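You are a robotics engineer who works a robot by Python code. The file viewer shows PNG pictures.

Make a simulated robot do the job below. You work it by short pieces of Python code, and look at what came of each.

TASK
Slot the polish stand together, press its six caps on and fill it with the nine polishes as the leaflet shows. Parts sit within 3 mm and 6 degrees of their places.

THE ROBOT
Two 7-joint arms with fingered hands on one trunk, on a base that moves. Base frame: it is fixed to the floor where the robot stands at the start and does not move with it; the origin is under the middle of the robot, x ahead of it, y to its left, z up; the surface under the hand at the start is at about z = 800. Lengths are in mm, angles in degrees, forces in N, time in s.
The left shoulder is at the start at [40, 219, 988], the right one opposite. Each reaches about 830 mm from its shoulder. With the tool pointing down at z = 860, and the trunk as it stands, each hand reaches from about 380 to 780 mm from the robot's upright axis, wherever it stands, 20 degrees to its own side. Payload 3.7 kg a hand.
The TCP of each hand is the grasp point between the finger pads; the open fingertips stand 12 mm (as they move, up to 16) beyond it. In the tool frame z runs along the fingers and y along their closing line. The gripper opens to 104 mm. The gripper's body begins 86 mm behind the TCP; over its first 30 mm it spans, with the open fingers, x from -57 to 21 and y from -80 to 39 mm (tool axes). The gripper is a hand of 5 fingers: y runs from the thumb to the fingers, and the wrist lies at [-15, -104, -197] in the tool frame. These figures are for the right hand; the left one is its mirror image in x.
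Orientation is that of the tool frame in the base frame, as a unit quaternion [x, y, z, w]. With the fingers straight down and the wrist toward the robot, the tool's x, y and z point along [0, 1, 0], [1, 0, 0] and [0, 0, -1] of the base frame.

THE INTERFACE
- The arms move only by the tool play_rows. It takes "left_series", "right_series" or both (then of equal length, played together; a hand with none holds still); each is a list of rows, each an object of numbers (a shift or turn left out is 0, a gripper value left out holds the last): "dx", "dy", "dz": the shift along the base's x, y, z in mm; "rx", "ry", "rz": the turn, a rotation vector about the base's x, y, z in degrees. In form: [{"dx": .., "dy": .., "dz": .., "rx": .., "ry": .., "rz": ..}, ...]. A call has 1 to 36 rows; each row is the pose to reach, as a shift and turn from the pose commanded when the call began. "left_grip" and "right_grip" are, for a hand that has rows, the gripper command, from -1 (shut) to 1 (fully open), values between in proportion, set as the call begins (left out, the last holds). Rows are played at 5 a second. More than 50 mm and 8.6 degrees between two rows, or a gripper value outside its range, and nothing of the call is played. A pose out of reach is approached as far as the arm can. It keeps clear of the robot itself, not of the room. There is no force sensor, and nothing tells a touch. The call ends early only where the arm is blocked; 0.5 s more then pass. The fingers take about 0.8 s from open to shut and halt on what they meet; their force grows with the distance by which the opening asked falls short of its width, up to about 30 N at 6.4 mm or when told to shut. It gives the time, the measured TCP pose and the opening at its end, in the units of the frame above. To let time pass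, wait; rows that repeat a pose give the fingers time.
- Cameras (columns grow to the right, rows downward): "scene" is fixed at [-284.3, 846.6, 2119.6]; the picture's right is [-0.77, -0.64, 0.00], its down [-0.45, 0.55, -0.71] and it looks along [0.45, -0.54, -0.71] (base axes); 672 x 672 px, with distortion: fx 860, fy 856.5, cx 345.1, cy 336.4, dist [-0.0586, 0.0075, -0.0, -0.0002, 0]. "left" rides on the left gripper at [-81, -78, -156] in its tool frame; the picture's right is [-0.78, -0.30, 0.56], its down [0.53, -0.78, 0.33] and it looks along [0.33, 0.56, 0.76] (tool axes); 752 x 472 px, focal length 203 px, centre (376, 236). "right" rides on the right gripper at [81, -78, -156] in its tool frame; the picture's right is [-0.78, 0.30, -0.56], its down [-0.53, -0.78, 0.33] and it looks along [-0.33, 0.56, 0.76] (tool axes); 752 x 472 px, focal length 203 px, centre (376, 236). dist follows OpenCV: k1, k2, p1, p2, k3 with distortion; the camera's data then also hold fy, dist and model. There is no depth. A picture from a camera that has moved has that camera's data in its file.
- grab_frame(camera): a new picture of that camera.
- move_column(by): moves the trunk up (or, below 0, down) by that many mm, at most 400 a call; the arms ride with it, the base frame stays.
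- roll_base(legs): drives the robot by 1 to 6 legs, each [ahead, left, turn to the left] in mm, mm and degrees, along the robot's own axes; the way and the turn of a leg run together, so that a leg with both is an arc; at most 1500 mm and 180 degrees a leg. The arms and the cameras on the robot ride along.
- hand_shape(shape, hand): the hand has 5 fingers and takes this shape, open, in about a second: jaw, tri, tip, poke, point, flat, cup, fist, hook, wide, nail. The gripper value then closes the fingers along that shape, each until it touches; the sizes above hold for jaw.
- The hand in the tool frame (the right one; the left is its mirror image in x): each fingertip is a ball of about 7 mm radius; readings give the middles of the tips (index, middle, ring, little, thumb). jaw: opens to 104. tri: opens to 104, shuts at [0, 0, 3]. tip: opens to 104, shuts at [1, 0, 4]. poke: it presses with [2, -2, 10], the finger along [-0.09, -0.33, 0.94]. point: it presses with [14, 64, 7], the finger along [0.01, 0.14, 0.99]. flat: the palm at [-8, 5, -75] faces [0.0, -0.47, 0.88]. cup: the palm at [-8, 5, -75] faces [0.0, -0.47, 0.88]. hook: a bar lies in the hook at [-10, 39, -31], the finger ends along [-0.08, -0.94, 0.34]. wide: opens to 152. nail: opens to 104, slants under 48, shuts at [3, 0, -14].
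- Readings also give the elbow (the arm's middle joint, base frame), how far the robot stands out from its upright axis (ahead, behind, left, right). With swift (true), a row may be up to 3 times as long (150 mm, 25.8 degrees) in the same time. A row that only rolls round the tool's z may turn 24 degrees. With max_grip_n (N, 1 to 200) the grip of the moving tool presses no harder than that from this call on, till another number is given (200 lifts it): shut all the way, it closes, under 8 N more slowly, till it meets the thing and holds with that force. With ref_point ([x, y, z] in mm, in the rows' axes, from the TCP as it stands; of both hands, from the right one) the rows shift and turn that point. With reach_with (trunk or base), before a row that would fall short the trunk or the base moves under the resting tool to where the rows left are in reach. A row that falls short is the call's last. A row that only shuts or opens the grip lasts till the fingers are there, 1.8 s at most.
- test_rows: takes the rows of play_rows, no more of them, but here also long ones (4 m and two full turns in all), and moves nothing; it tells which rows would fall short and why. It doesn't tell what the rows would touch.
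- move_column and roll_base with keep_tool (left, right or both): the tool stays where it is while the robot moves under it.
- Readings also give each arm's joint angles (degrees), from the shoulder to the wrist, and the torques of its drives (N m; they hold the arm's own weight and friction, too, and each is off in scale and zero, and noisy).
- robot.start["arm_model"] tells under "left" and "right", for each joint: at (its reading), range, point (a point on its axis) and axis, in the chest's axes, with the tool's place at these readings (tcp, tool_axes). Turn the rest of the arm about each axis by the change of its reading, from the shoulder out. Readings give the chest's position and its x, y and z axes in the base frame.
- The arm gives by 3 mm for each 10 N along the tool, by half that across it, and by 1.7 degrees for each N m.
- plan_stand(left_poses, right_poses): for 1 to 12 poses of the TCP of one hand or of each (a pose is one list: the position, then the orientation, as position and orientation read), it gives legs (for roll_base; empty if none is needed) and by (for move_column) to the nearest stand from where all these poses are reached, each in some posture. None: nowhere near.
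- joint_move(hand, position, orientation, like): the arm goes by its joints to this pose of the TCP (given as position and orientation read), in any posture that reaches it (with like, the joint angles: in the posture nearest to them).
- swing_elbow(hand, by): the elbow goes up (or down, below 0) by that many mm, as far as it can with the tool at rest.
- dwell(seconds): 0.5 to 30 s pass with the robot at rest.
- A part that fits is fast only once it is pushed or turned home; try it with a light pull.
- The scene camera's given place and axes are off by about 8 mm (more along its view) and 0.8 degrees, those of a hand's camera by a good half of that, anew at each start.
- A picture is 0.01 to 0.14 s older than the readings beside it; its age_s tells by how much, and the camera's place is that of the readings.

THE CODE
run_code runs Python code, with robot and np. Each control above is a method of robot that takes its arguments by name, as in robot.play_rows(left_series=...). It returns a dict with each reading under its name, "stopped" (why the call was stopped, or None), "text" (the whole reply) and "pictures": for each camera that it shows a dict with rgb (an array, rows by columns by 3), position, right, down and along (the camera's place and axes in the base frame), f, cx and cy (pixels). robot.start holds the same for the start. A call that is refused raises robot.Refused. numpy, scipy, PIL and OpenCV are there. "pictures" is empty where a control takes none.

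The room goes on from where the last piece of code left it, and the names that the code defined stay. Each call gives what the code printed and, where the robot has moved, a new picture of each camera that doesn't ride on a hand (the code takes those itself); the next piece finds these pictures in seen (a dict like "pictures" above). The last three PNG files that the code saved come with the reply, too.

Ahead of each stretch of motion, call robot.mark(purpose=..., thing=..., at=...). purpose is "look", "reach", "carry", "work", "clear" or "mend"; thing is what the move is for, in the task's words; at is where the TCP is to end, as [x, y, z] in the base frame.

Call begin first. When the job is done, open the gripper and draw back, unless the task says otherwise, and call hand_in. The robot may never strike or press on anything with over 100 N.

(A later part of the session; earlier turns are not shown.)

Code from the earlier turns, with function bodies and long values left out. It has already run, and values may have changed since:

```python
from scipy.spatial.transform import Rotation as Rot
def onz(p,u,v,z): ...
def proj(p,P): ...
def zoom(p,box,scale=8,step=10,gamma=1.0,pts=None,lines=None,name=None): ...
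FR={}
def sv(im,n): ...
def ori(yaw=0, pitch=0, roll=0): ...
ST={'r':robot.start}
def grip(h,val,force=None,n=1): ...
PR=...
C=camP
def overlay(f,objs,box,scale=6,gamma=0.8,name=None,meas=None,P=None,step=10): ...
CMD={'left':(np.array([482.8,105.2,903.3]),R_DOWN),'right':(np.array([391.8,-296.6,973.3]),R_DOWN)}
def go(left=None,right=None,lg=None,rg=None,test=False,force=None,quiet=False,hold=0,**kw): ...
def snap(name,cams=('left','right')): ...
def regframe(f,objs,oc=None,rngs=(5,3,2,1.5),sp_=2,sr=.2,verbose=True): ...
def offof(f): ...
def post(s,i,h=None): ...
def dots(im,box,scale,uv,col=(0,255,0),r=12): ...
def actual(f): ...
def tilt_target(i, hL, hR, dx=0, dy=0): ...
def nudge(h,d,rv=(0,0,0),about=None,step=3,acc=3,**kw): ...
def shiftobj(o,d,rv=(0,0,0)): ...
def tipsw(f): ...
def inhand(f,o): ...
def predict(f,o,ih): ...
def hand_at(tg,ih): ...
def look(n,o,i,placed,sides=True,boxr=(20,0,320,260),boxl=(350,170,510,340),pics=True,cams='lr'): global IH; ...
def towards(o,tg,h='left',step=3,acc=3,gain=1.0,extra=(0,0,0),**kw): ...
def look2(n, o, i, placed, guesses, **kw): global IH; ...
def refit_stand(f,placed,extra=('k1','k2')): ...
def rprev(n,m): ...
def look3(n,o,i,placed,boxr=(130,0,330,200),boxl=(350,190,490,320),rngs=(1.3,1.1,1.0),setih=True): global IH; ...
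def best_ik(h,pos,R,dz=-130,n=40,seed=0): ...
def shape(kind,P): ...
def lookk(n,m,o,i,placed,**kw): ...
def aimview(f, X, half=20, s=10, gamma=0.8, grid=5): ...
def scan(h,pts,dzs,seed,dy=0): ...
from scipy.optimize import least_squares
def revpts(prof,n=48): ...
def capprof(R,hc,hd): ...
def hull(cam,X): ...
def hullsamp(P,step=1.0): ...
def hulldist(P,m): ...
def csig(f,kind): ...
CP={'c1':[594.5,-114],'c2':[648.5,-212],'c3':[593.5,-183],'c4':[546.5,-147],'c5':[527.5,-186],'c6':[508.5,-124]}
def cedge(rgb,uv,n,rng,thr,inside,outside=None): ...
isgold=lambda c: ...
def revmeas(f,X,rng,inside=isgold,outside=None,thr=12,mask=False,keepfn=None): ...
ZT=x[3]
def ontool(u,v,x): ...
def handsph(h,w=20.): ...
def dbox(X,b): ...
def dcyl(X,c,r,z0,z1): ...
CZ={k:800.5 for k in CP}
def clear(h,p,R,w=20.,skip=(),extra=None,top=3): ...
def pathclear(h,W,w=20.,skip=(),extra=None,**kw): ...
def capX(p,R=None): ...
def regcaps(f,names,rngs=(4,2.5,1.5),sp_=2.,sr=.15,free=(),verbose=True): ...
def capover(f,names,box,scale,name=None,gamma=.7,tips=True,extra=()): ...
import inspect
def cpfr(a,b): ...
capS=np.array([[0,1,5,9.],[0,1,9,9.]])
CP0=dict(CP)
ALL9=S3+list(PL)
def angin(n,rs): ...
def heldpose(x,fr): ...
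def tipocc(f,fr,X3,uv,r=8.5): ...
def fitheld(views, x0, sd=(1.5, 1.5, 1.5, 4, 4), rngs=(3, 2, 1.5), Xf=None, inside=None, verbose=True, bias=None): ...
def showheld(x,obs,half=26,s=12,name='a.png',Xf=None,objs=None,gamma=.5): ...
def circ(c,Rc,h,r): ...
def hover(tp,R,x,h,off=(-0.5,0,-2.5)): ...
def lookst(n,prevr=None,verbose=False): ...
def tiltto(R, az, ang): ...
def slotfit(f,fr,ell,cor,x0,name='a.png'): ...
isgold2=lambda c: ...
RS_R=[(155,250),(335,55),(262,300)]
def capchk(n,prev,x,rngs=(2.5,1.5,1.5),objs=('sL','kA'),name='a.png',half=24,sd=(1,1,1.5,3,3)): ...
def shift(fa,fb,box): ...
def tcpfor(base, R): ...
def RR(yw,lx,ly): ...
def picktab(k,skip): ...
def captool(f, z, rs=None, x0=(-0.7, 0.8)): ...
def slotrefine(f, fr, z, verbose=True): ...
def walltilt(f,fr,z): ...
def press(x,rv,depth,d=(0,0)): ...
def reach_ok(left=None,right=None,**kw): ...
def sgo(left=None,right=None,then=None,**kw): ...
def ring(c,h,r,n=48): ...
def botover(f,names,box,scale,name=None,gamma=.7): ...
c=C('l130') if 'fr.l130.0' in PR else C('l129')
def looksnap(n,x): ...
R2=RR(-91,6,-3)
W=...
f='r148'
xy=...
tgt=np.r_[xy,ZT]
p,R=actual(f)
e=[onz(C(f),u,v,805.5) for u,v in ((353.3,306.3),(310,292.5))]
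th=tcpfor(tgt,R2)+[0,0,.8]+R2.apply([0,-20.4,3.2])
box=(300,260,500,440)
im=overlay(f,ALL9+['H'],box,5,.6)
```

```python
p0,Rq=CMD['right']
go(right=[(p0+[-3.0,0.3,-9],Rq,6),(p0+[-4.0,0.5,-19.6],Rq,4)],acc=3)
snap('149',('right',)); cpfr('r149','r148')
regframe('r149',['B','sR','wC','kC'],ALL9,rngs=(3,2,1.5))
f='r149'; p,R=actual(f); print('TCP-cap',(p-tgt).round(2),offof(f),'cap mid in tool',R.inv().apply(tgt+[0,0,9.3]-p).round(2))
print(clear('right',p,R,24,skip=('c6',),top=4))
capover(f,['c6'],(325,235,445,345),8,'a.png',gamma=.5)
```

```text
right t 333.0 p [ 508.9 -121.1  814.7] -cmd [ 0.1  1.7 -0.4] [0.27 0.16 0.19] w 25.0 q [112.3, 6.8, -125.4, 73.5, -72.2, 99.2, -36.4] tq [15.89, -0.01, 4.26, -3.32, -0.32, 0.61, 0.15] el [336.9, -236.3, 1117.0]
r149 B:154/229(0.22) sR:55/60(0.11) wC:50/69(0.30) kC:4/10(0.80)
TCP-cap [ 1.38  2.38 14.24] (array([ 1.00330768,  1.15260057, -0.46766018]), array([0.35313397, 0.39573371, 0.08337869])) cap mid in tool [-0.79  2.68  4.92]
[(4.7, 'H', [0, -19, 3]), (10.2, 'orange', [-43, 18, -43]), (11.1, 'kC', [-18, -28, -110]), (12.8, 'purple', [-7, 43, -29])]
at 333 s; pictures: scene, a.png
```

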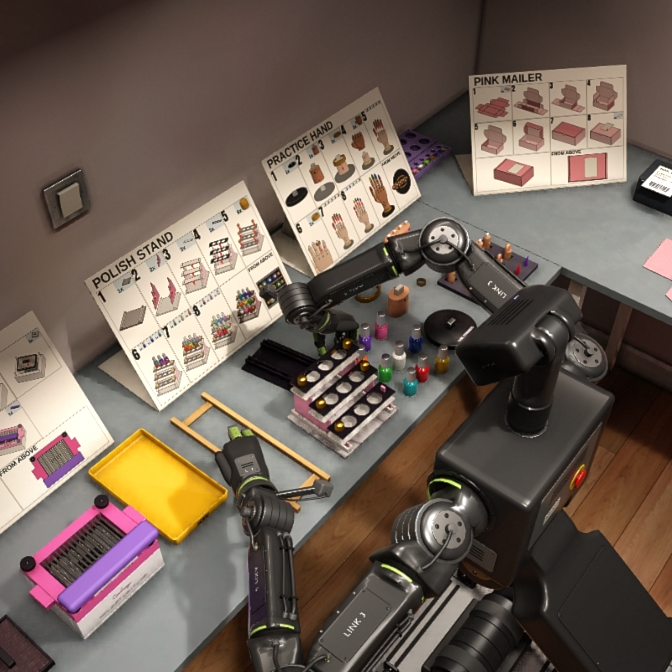

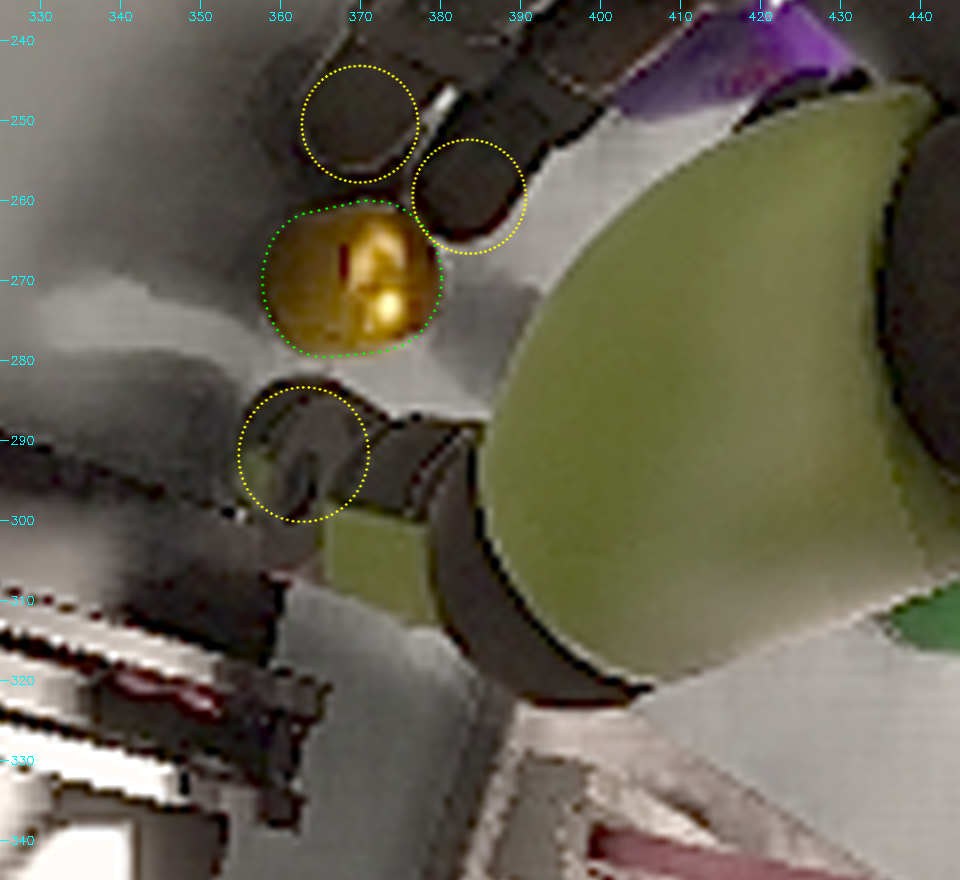

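```python
nudge('right',(0.1,-1.0,-0.9))
grip('right',-1,force=7,n=5)
snap('150',('right',))
CP0['c6']=CP.pop('c6')
robot.mark(purpose='carry',thing='gold cap 6',at=[347,-73,868])
p0,Rq=CMD['right']
go(right=[(p0+[1,0,10],Rq,5),(p0+[8,-1,38],Rq,12)],acc=4)
snap('151',('right',))
print([ST['r']['right_fingertips'][i] for i in(0,1,4)])
for i in range(6): PR['fr.r151.%d'%i]=0.; PR['fr.r150.%d'%i]=0.
t0=np.degrees((R2.inv()*ori(-91)).as_rotvec())[:2]; print(t0)
x1,obs=fitheld([('r151','r151',RS_R)],[-0.5,1.0,13.3,t0[0],t0[1]],sd=(1.5,1.5,.7,2,2),rngs=(2.5,1.5,1.5),inside=isgold2)
showheld(x1,obs+[('r150','r150',np.zeros((0,2)))],half=22,s=14)
RL=tiltto(Rq,118,40); X=np.array([365,20,968.])
cb=X+RL.apply([-1,0,13]); d=c['position']-cb; L=np.linalg.norm(d); print(X,'px',proj(c,cb[None])[0].round(0),'dist',L.round(0),'cos',(d@(RL*Rot.from_rotvec(np.radians([*t0,0]))).apply([0,0,1])/L).round(2))
W=[(p0+[20,-3,105],Rq,30),(np.array([485,-95,980.]),tiltto(Rq,118,10),45),(X,RL,40)]
pathclear('right',W,w=10,extra=capS); reach_ok(right=W)
```

```text
right t 333.5 p [ 509.  -123.6  814.3] -cmd [0.1 0.2 0.1] [0.27 0.04 0.18] w 25.0 q [112.4, 7.1, -125.4, 74.0, -72.4, 99.0, -36.2] tq [15.85, 0.55, 3.81, -2.86, -0.11, 0.55, 0.15] el [338.2, -240.8, 1117.0]
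right t 335.3 p [ 508.8 -123.4  814.1] -cmd [-0.1  0.4 -0.1] [0.27 0.16 0.19] w 11.2 q [112.4, 7.1, -125.4, 74.0, -72.3, 99.0, -36.3] tq [15.38, 0.35, 4.15, -3.41, -0.16, 0.62, 0.18] el [338.2, -240.8, 1117.0]
  tips [[8.6, 12.2, 4.0], [-9.4, 11.8, 4.7], [-24.6, -6.6, -62.6], [-37.0, -6.9, -67.9], [-0.4, -13.7, 3.4]]
right t 337.2 p [ 516.1 -125.   851.6] -cmd [-0.8 -0.2 -0.6] [0.27 0.16 0.19] w 11.2 q [115.2, 7.0, -123.9, 70.7, -71.4, 102.9, -40.1] tq [15.29, -0.12, 4.19, -4.02, -0.32, 0.6, 0.14] el [330.6, -238.9, 1129.3]
[[8.6, 12.2, 4.0], [-9.4, 11.8, 4.7], [-0.4, -13.7, 3.4]]
[-2.89482865  6.05144339]
[('r151', 20)] res 0.09 x [ 1.4   1.19 13.45 -3.53  6.22] sd [0.36 0.46 0.69 1.98 1.86]
[365.  20. 968.] px [549.  15.] dist 241.0 cos 0.6
32pur 45pur 63kC 52kC 45s4 32s4 28s4 36s4 44kC 51kC 55kC
11 rows every row is in reach
at 337 s; pictures: scene, a.png
```

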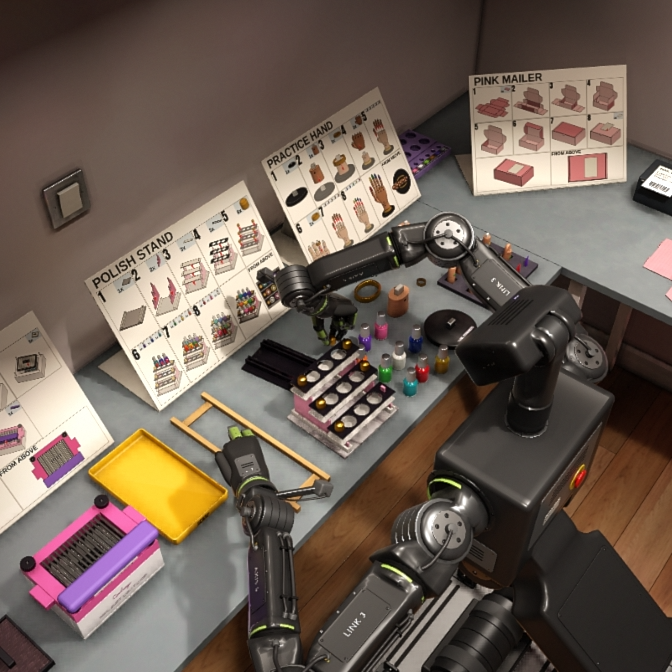

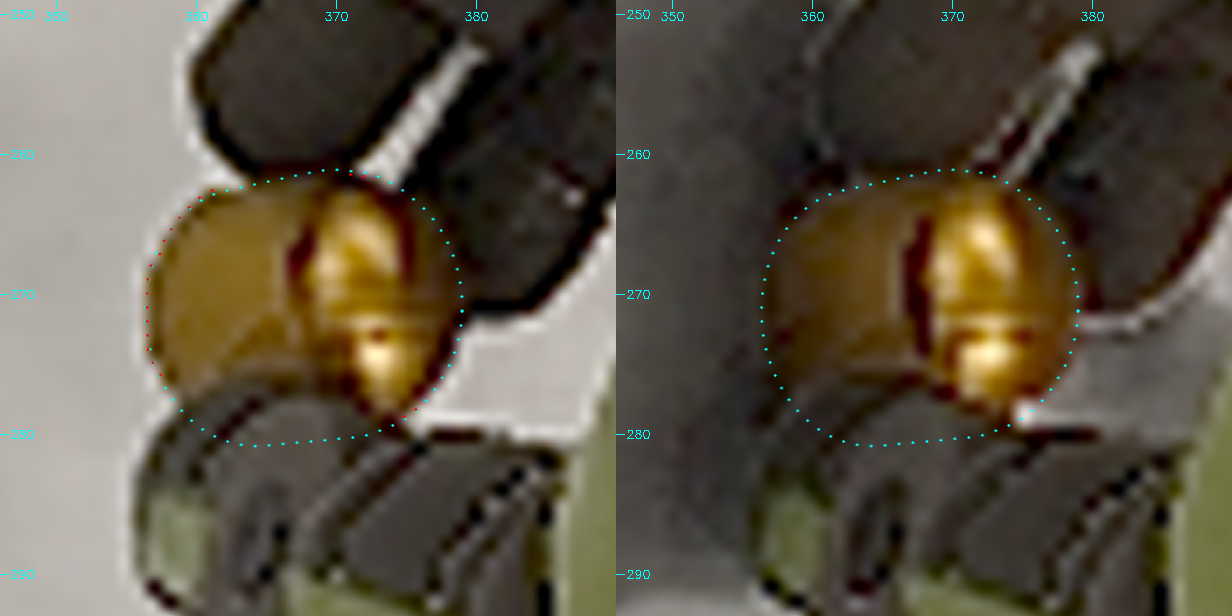

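```python
RL=tiltto(RR(-86,6,-3),120,41); X=np.array([372,35,963.])
cb=X+RL.apply([-1,0,13]); print(proj(c,cb[None])[0].round(0))
W=[(p0+[20,-3,105],Rq,30),(np.array([485,-95,982.]),tiltto(Rq,118,10),45),(X,RL,40)]
pathclear('right',W,w=10,extra=capS)
sgo(right=W)
o=looksnap('152',x1)
```

```text
[529.  41.]
32pur 46pur 62kC 51kC 45s4 33s4 30s4 36kC 38kC 42kC 45kC
11 rows every row is in reach
right t 339.8 p [372.6  33.3 963.2] -cmd [ 0.6 -1.7  0.2] [-0.13  0.23 -0.05] w 10.5 q [120.2, 12.5, -102.0, 81.8, -39.7, 97.9, -35.1] tq [13.33, 0.48, 5.33, -3.64, 0.55, 0.21, 0.06] el [315.7, -269.0, 1164.1]
(np.int64(506), np.int64(16), np.int64(550), np.int64(61))
at 340 s; pictures: scene, a.png
```

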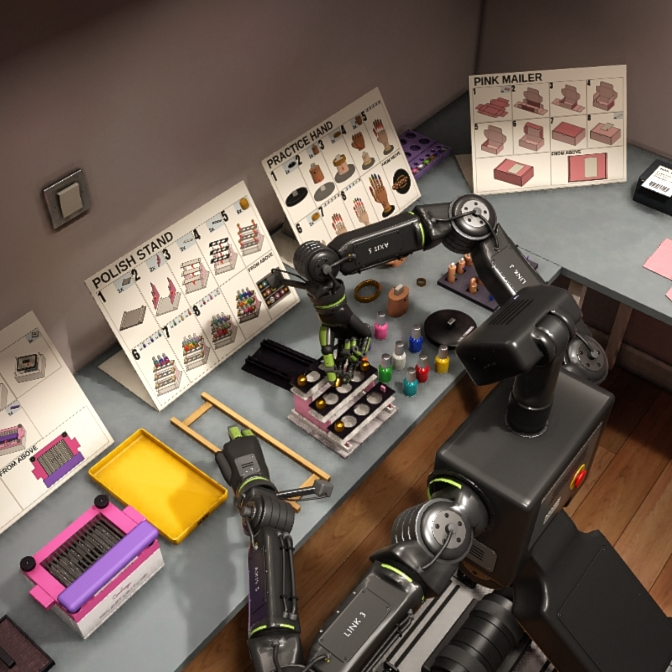

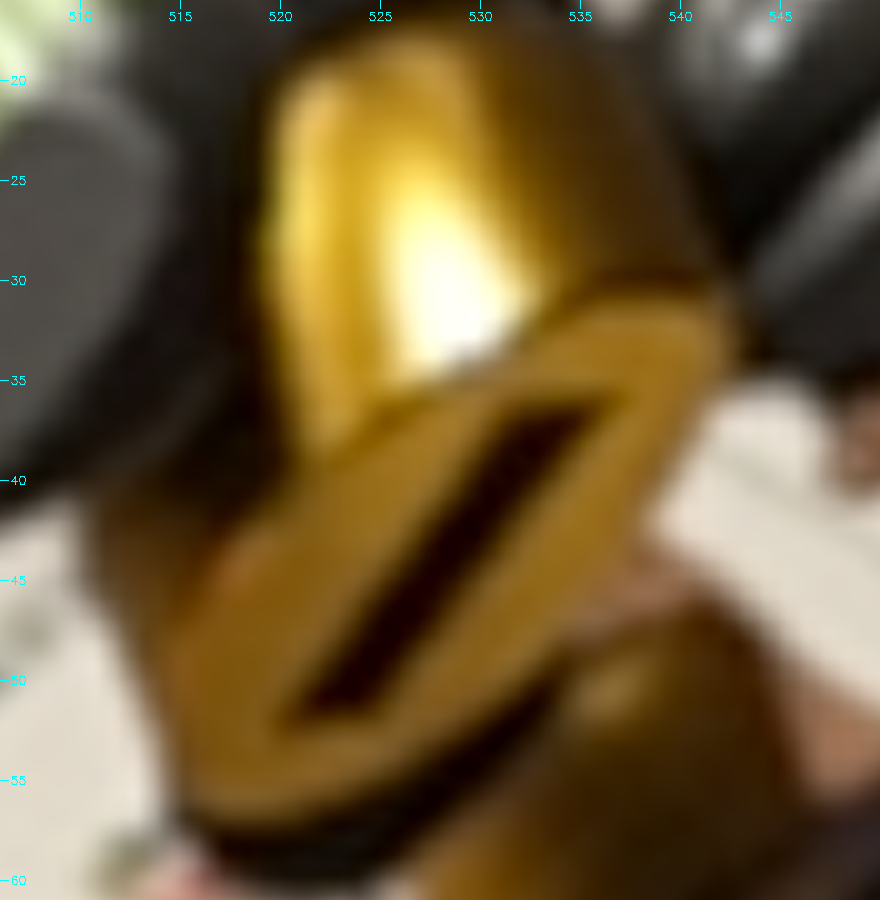

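```python
ell=np.array([(742,345),(705,298),(630,290),(540,325),(430,388),(320,468),(220,560),(155,680),(165,780),(230,830),(340,808),(460,735),(560,650),(650,540),(720,420)])/20+o
cor=np.array([(510,398),(625,392),(380,715),(272,728)])/20+o
z=slotfit('l152','r152',ell,cor,x1)
slotrefine('l152','r152',z); z2=walltilt('l152','r152',z); slotrefine('l152','r152',z2)
z3=z.copy(); z3[3:5]=t0; slotrefine('l152','r152',z3)
```

```text
cost 9.1 pos [ 2.   1.7 14.5] tilt [-3.1  4.3] slot angle in tool (x->y) 9.6 +- 2.3 size [10.87  4.74  8.79]
refined: centre [0.11 0.06] angle 8.6 size [10.71  4.  ] blur 0.71 rms 9.5
tilt about the view axis: ellipse -2.6 highlights -2.5 -> tilt [-3.2  4.3]
refined: centre [0.11 0.06] angle 8.5 size [10.7  4. ] blur 0.71 rms 9.6
refined: centre [0.11 0.06] angle 10.3 size [10.95  3.95] blur 0.7 rms 9.5
at 340 s; pictures: a.png
```

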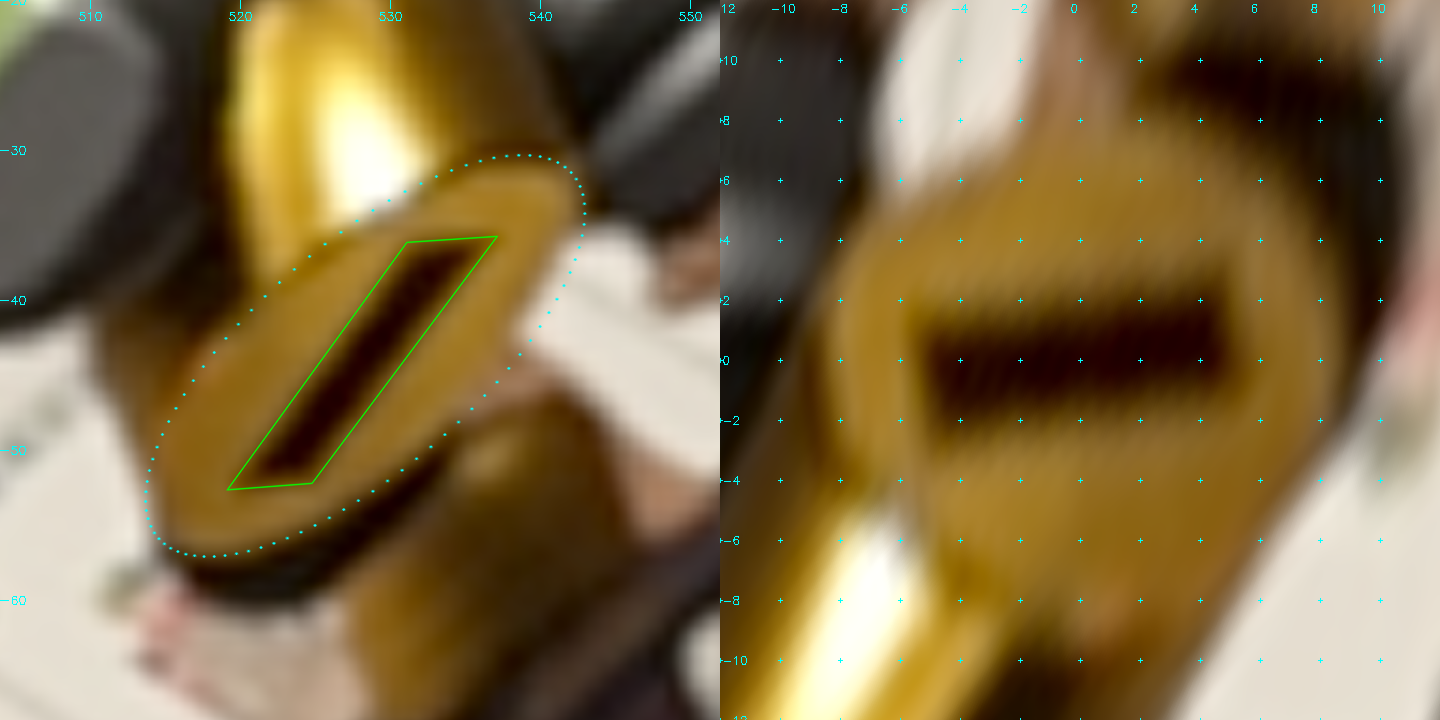

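```python
tp=post('sR',0); print(tp)
xh=np.array([1.4,1.3,13.7,-3.2,5.2]); R1=RR(-83.2,0,-3)
ph=hover(tp,R1,xh,5.5,off=(-0.4,-0.7,-0.8)); print(ph)
print(clear('right',ph+[0,0,-16],RR(-83.2,4,-3),w=12,skip=('sR','kA')),clear('right',ph+[0,0,-16],RR(-83.2,4,-3),w=24,skip=('sR','kA')))
W=[(ph+[-8,22,46],R1,35),(ph+[-1,0,16],R1,18),(ph,R1,9)]
pathclear('right',W,w=10,extra=capS)
sgo(right=W,then=[(ph+[0,0,-22],R1,20)])
x2=capchk('153',None,xh,sd=(1.2,1.2,1.2,3,3))
box=(290,200,420,330); sv(np.hstack([overlay('r153',ALL9,box,6,.5),zoom(FR['r153'],box,6,gamma=.5)]),'b.png')
```

```text
[346.15913747 -73.11750125 865.46958394]
[345.0150606  -72.01095614 885.5096912 ]
[(6.6, 'kB', [9, 25, -17]), (9.7, 'wB', [8, 13, 4]), (22.0, 'wA', [8, 13, 4])] [(9.0, 'wB', [8, 19, 4]), (9.6, 'kB', [9, 28, -9]), (21.8, 'wA', [8, 19, 4])]
46kC 47kC 49kC 48kB 46kB 44kB 43kB 40s5 34s5 24kB 14kB 10sR 2sR
15 rows every row is in reach
right t 342.8 p [345.5 -72.2 885.6] -cmd [ 0.5 -0.2  0.1] [0.09 0.06 0.31] w 11.8 q [133.3, 7.5, -116.0, 112.4, -59.3, 94.5, -10.7] tq [10.75, 2.49, 3.5, -3.25, -0.07, 0.68, 0.1] el [277.0, -243.8, 1218.3]
fr r [-0.68, 1.56, 0.37, 0.18, -0.53, 0.05] l [1.33, -0.87, -0.08, -0.01, 0.17, 0.07] off [ 0.16  0.99 -0.99]
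[('r153', 15), ('l153', 35)] res 0.33 x [ 2.03  1.06 13.01 -0.33  8.37] sd [0.15 0.56 0.24 3.13 1.13]
cap base - tip top [0.67 1.73 5.33] axis [-0.104 -0.01   0.994]
cap base - tip top [1.26 2.   6.04] axis [-0.153 -0.066  0.986]
[[8.8, 10.9, 2.6], [-8.0, 10.7, 2.8], [-0.4, -13.7, 3.4]]
at 343 s; pictures: scene, a.png, b.png
```

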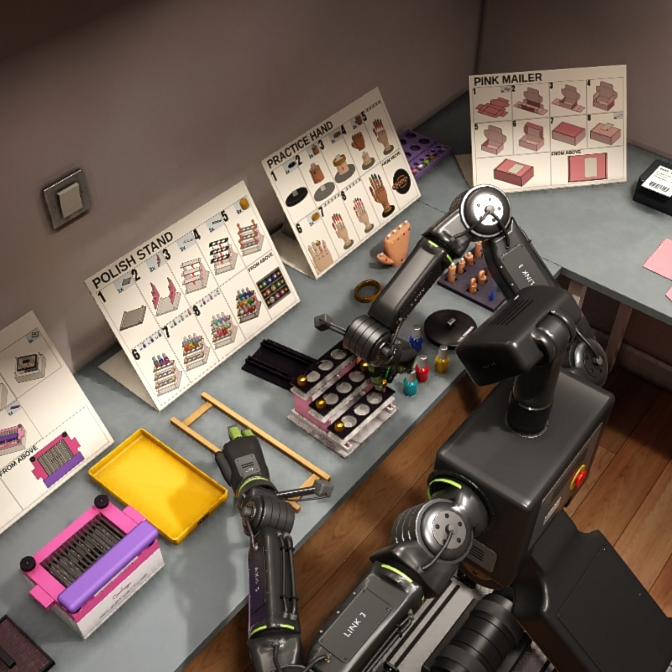

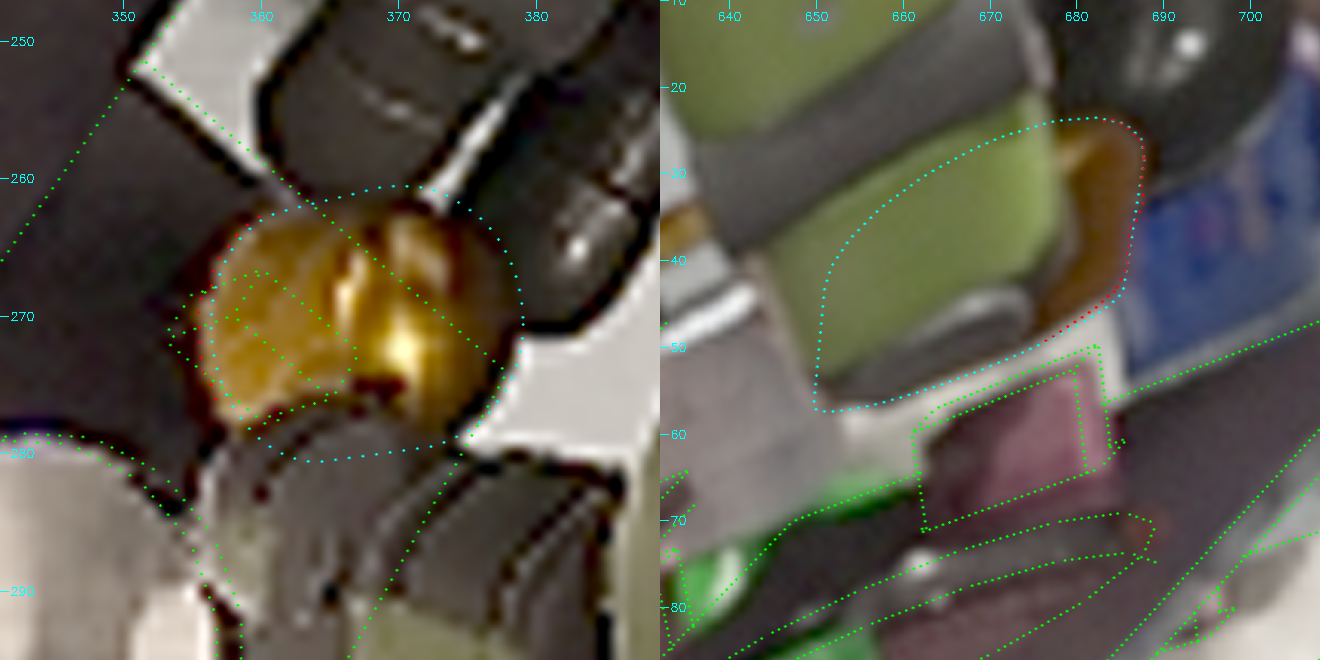

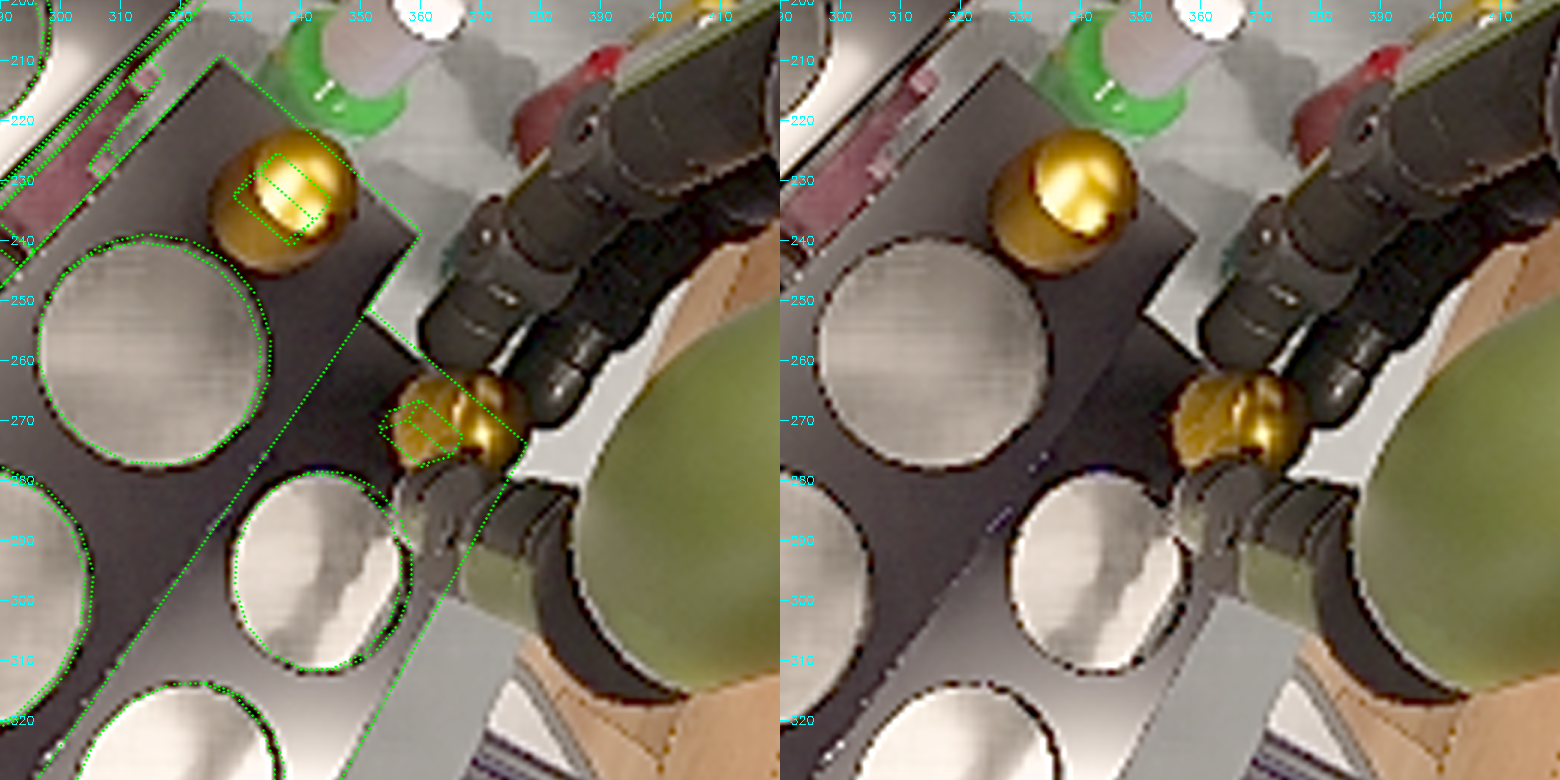

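```python
xh=np.array([2.0,1.2,13.6,-2,8.0])
cc=CMD['right'][0]+CMD['right'][1].apply(xh[:3])
nudge('right',(-1.6,-1.1,-3.6),rv=(0,3,0),about=cc)
x2=capchk('154','153',xh,sd=(1,1,1.2,2.5,2.5))
```

```text
right t 344.6 p [344.1 -73.1 881.7] -cmd [-0.   0.  -0.3] [ 0.28 -0.05  0.16] w 11.9 q [131.8, 8.1, -116.2, 111.0, -58.5, 95.3, -13.0] tq [10.79, 1.77, 4.18, -3.51, 0.06, 0.6, 0.07] el [282.9, -245.1, 1211.1]
fr r [0.68, 1.13, 0.04, -0.1, -0.72, 0.12] l [1.18, -0.96, -0.04, -0.01, 0.16, 0.08] off [ 0.33  0.68 -1.3 ]
[('r154', 14), ('l154', 46)] res 0.56 x [ 1.43  1.72 13.11 -6.42  8.13] sd [0.16 0.55 0.24 2.84 1.13]
cap base - tip top [-0.1   0.49  1.53] axis [-0.104 -0.037  0.994]
cap base - tip top [-0.59 -0.12  2.  ] axis [-0.115  0.039  0.993]
[[7.6, 10.7, 3.0], [-9.5, 10.9, 3.3], [-0.4, -13.7, 3.4]]
at 345 s; pictures: scene, a.png
```

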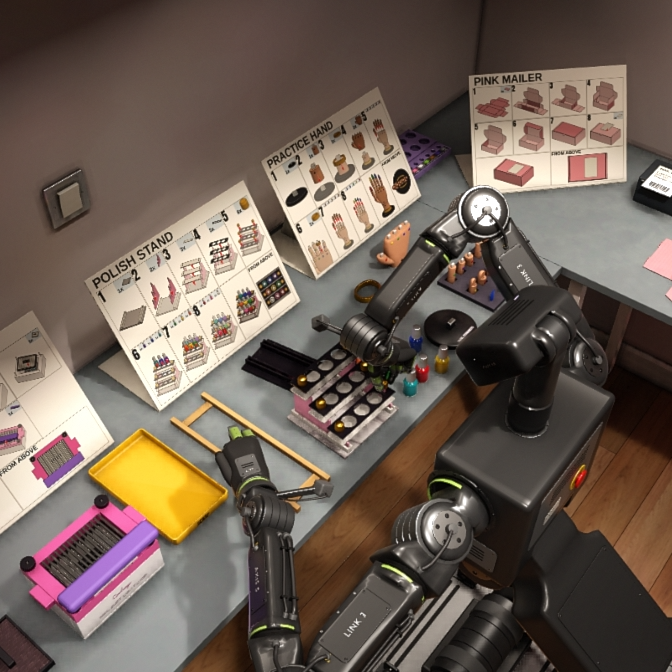

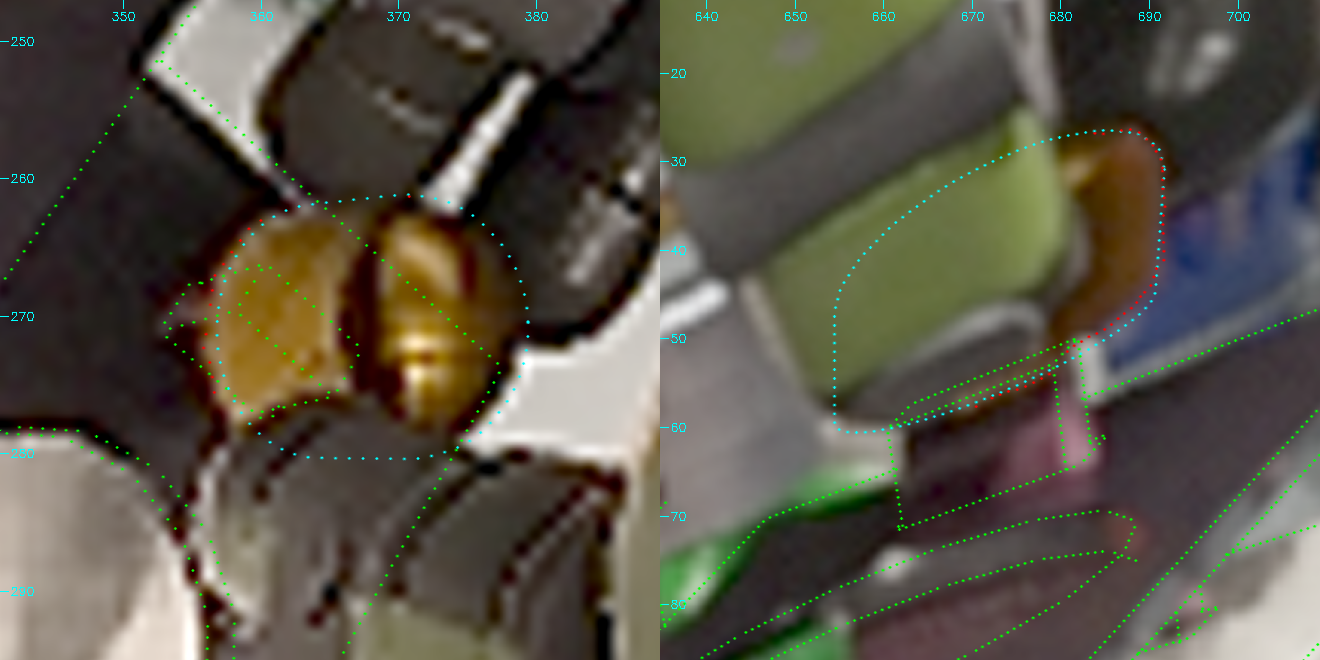

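```python
robot.mark(purpose='work',thing='gold cap 6',at=[345,-73,869])
p0,Rq=CMD['right']
go(right=[(p0+[0.1,0,-1.4],Rq,1.5),(p0+[0.1,0,-5.6],Rq,1.6)],acc=2)
x2=capchk('155','154',xh)
```

```text
right t 345.8 p [345.  -74.6 876.8] -cmd [ 0.8 -1.5  0.4] [ 0.28 -0.05  0.16] w 11.9 q [131.3, 8.0, -116.6, 111.4, -59.1, 94.7, -12.5] tq [10.45, 1.05, 4.34, -3.05, 0.13, 0.59, 0.17] el [282.6, -246.4, 1207.6]
fr r [-0.41, 2.18, -0.93, -0.24, -0.58, 0.14] l [1.21, -0.88, -0.33, -0.05, 0.16, 0.08] off [ 0.58  0.94 -0.56]
[('r155', 20), ('l155', 31)] res 0.32 x [ 1.66  1.44 13.6  -3.87 10.17] sd [0.16 0.47 0.25 2.63 1.24]
cap base - tip top [ 0.2   0.72 -3.34] axis [-0.1   -0.035  0.994]
cap base - tip top [-0.11  0.45 -3.34] axis [-0.141 -0.007  0.99 ]
[[7.6, 10.7, 3.0], [-9.5, 10.9, 3.3], [-0.4, -13.7, 3.4]]
at 346 s; pictures: scene, a.png
```

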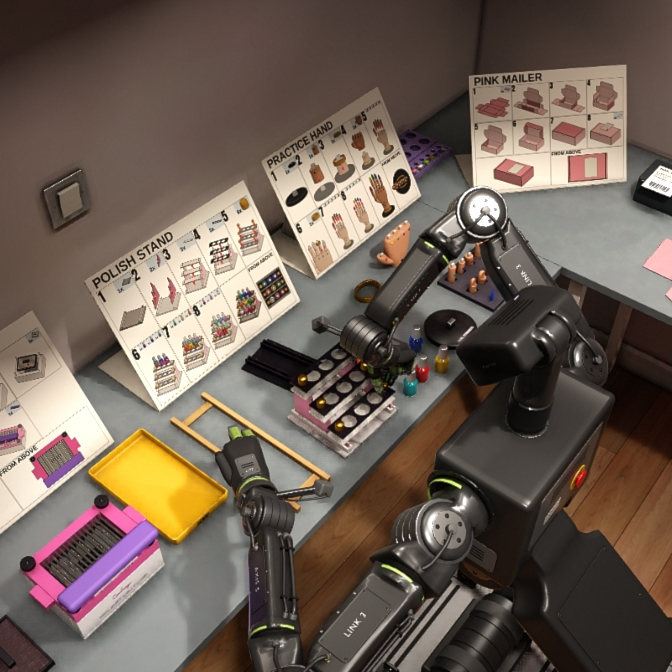

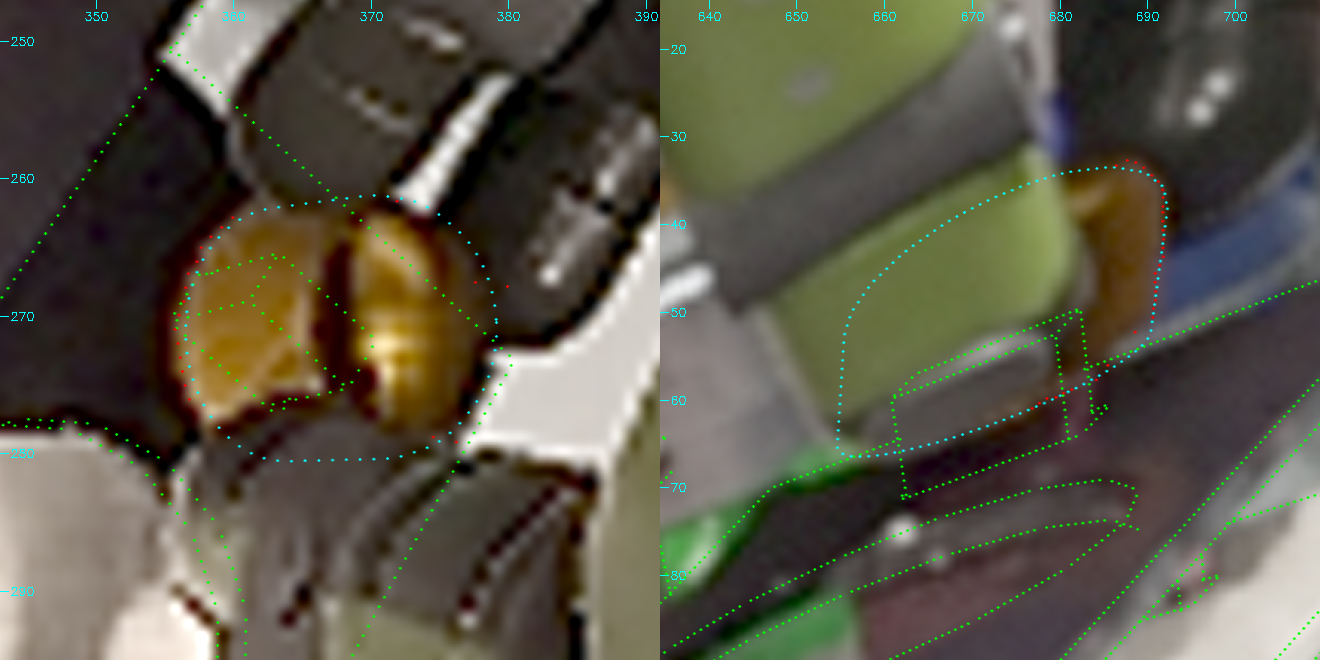

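```python
press(xh,(0,2.5,0),3.3,d=(0.7,0))
x2=capchk('156','155',np.array([0.8,1,13.2,-3,5]),name='b.png')
```

```text
right t 348.8 p [346.9 -71.9 867.9] -cmd [1.4 1.2 5.4] [ 0.02 -0.16  0.11] w 10.4 q [129.1, 7.7, -117.1, 109.4, -59.1, 95.4, -14.5] tq [6.19, -0.29, 1.37, -1.95, 0.1, -0.89, 0.08] el [290.1, -246.4, 1201.8]
fr r [0.11, 1.87, -0.52, -0.32, -0.4, -0.18] l [-0.15, -1.66, -0.16, -0.09, -0.01, -0.14] off [-0.2   0.71  5.72]
[('r156', 12), ('l156', 26)] res 0.17 x [ 1.52  1.3  12.06 -3.23  3.55] sd [0.14 0.45 0.22 2.6  1.09]
cap base - tip top [ -1.05   0.44 -10.55] axis [-0.007 -0.005  1.   ]
cap base - tip top [-0.21  0.17 -9.49] axis [0.018 0.001 1.   ]
[[8.8, 11.5, 2.6], [-9.7, 10.4, 2.9], [0.0, -13.2, 3.6]]
at 349 s; pictures: scene, b.png
```

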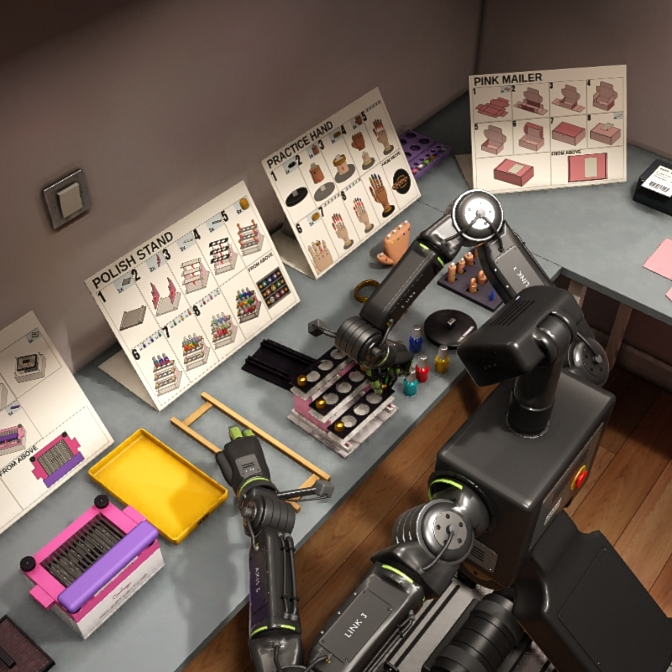

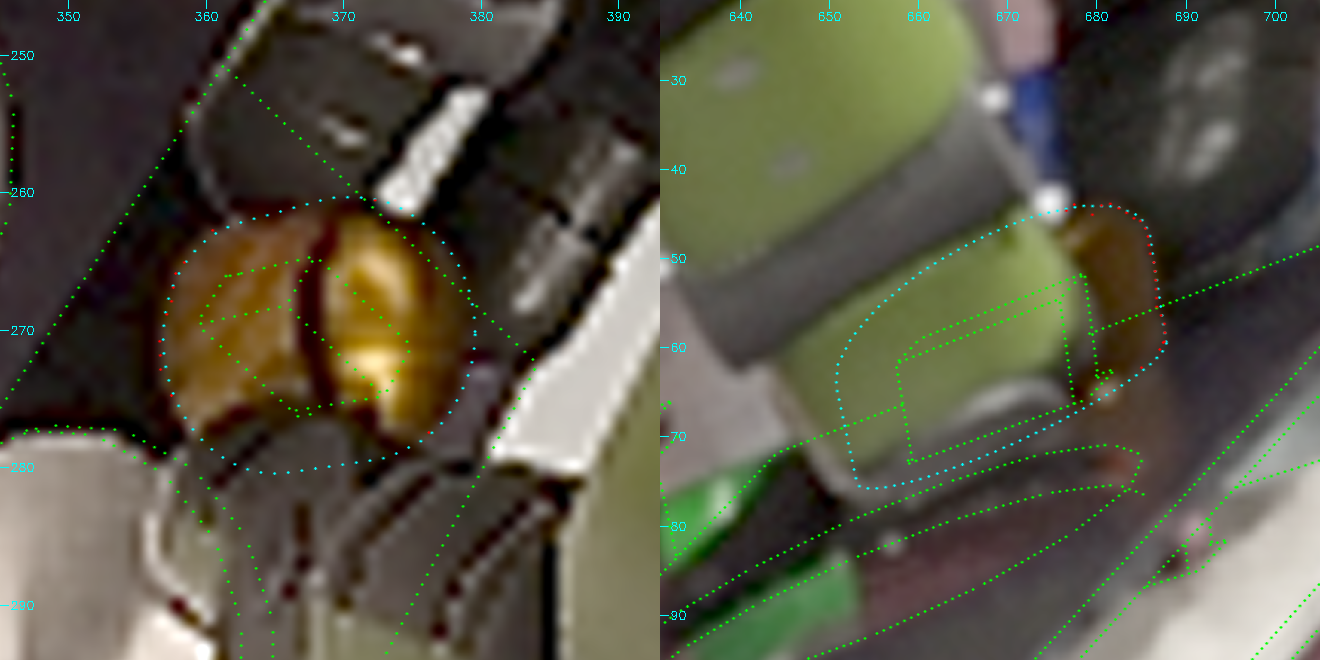

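```python
p0,Rq=CMD['right']
go(right=[(p0+[-0.3,0,9.5],Rq,3)],acc=3)
snap('157')
box=(515,25,745,125)
sv(np.vstack([zoom(FR['l156'],box,5,gamma=.55),zoom(FR['l157'],box,5,gamma=.55)]),'a.png')
for nm,b in dict(baseL=(476,198,520,216),baseR=(715,95,750,115),shelfA=(696,62,730,92),capM=(580,44,606,70),cap=(675,42,692,62)).items(): print(nm,shift('l156','l157',b))
```

```text
right t 350.0 p [344.5 -73.2 871.5] -cmd [-0.7 -0.1 -0.5] [0.11 0.31 0.12] w 9.3 q [129.4, 7.8, -116.6, 109.3, -58.5, 95.8, -14.6] tq [11.88, 1.32, 4.11, -3.52, 0.15, 0.87, 0.13] el [288.6, -244.0, 1203.1]
baseL [ 0.58 -0.44  0.93]
baseR [ 3.02 -0.84  0.96]
shelfA [ 3.84 -1.51  0.98]
capM [ 1.68 -1.28  0.99]
cap [ 3.29 -2.27  0.87]
at 350 s; pictures: scene, a.png
```

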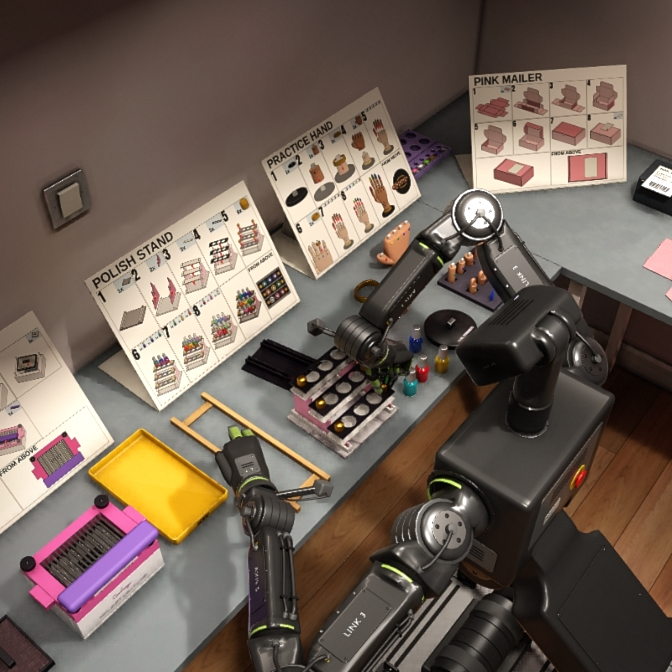

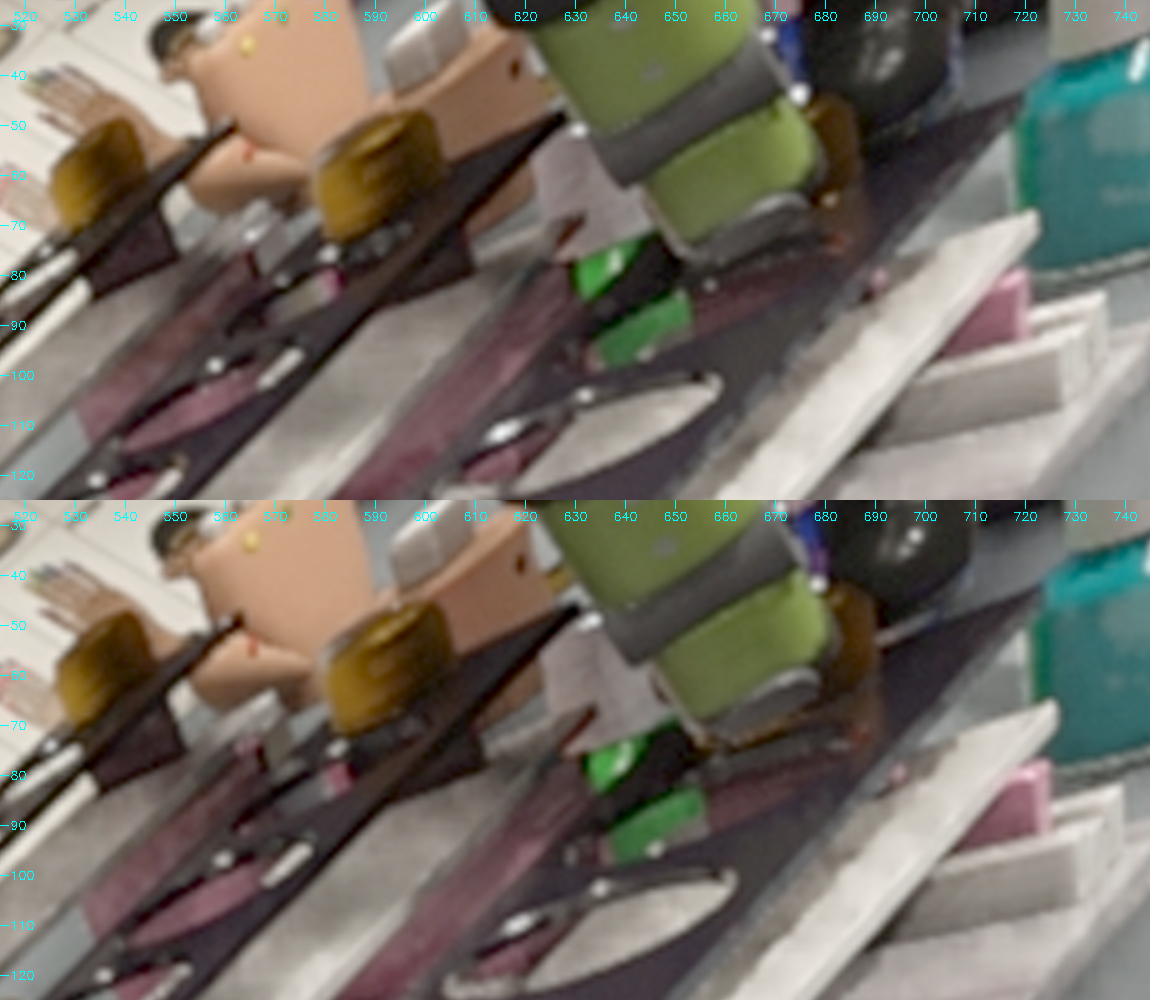

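```python
nudge('right',(0,0,1.8))
snap('158')
sv(np.vstack([zoom(FR['l157'],box,5,gamma=.55),zoom(FR['l158'],box,5,gamma=.55)]),'a.png')
for nm,b in dict(baseL=(476,198,520,216),baseR=(715,98,750,115),shelfA=(696,62,730,88),capM=(580,44,606,70),cap=(675,42,692,62)).items(): print(nm,shift('l157','l158',b))
```

```text
right t 350.8 p [346.5 -73.5 873.1] -cmd [ 1.3 -0.4 -0.7] [0.11 0.31 0.12] w 9.6 q [129.6, 8.0, -116.6, 109.4, -58.5, 95.9, -14.7] tq [12.19, 1.93, 4.34, -3.03, 0.15, 1.14, 0.09] el [292.8, -247.7, 1202.5]
baseL [ 0.36 -0.11  0.98]
baseR [ 0.3  -0.23  0.99]
shelfA [ 0.82 -1.71  0.98]
capM [-0.16 -0.51  0.98]
cap [ 0.17 -1.43  0.92]
at 351 s; pictures: scene, a.png
```

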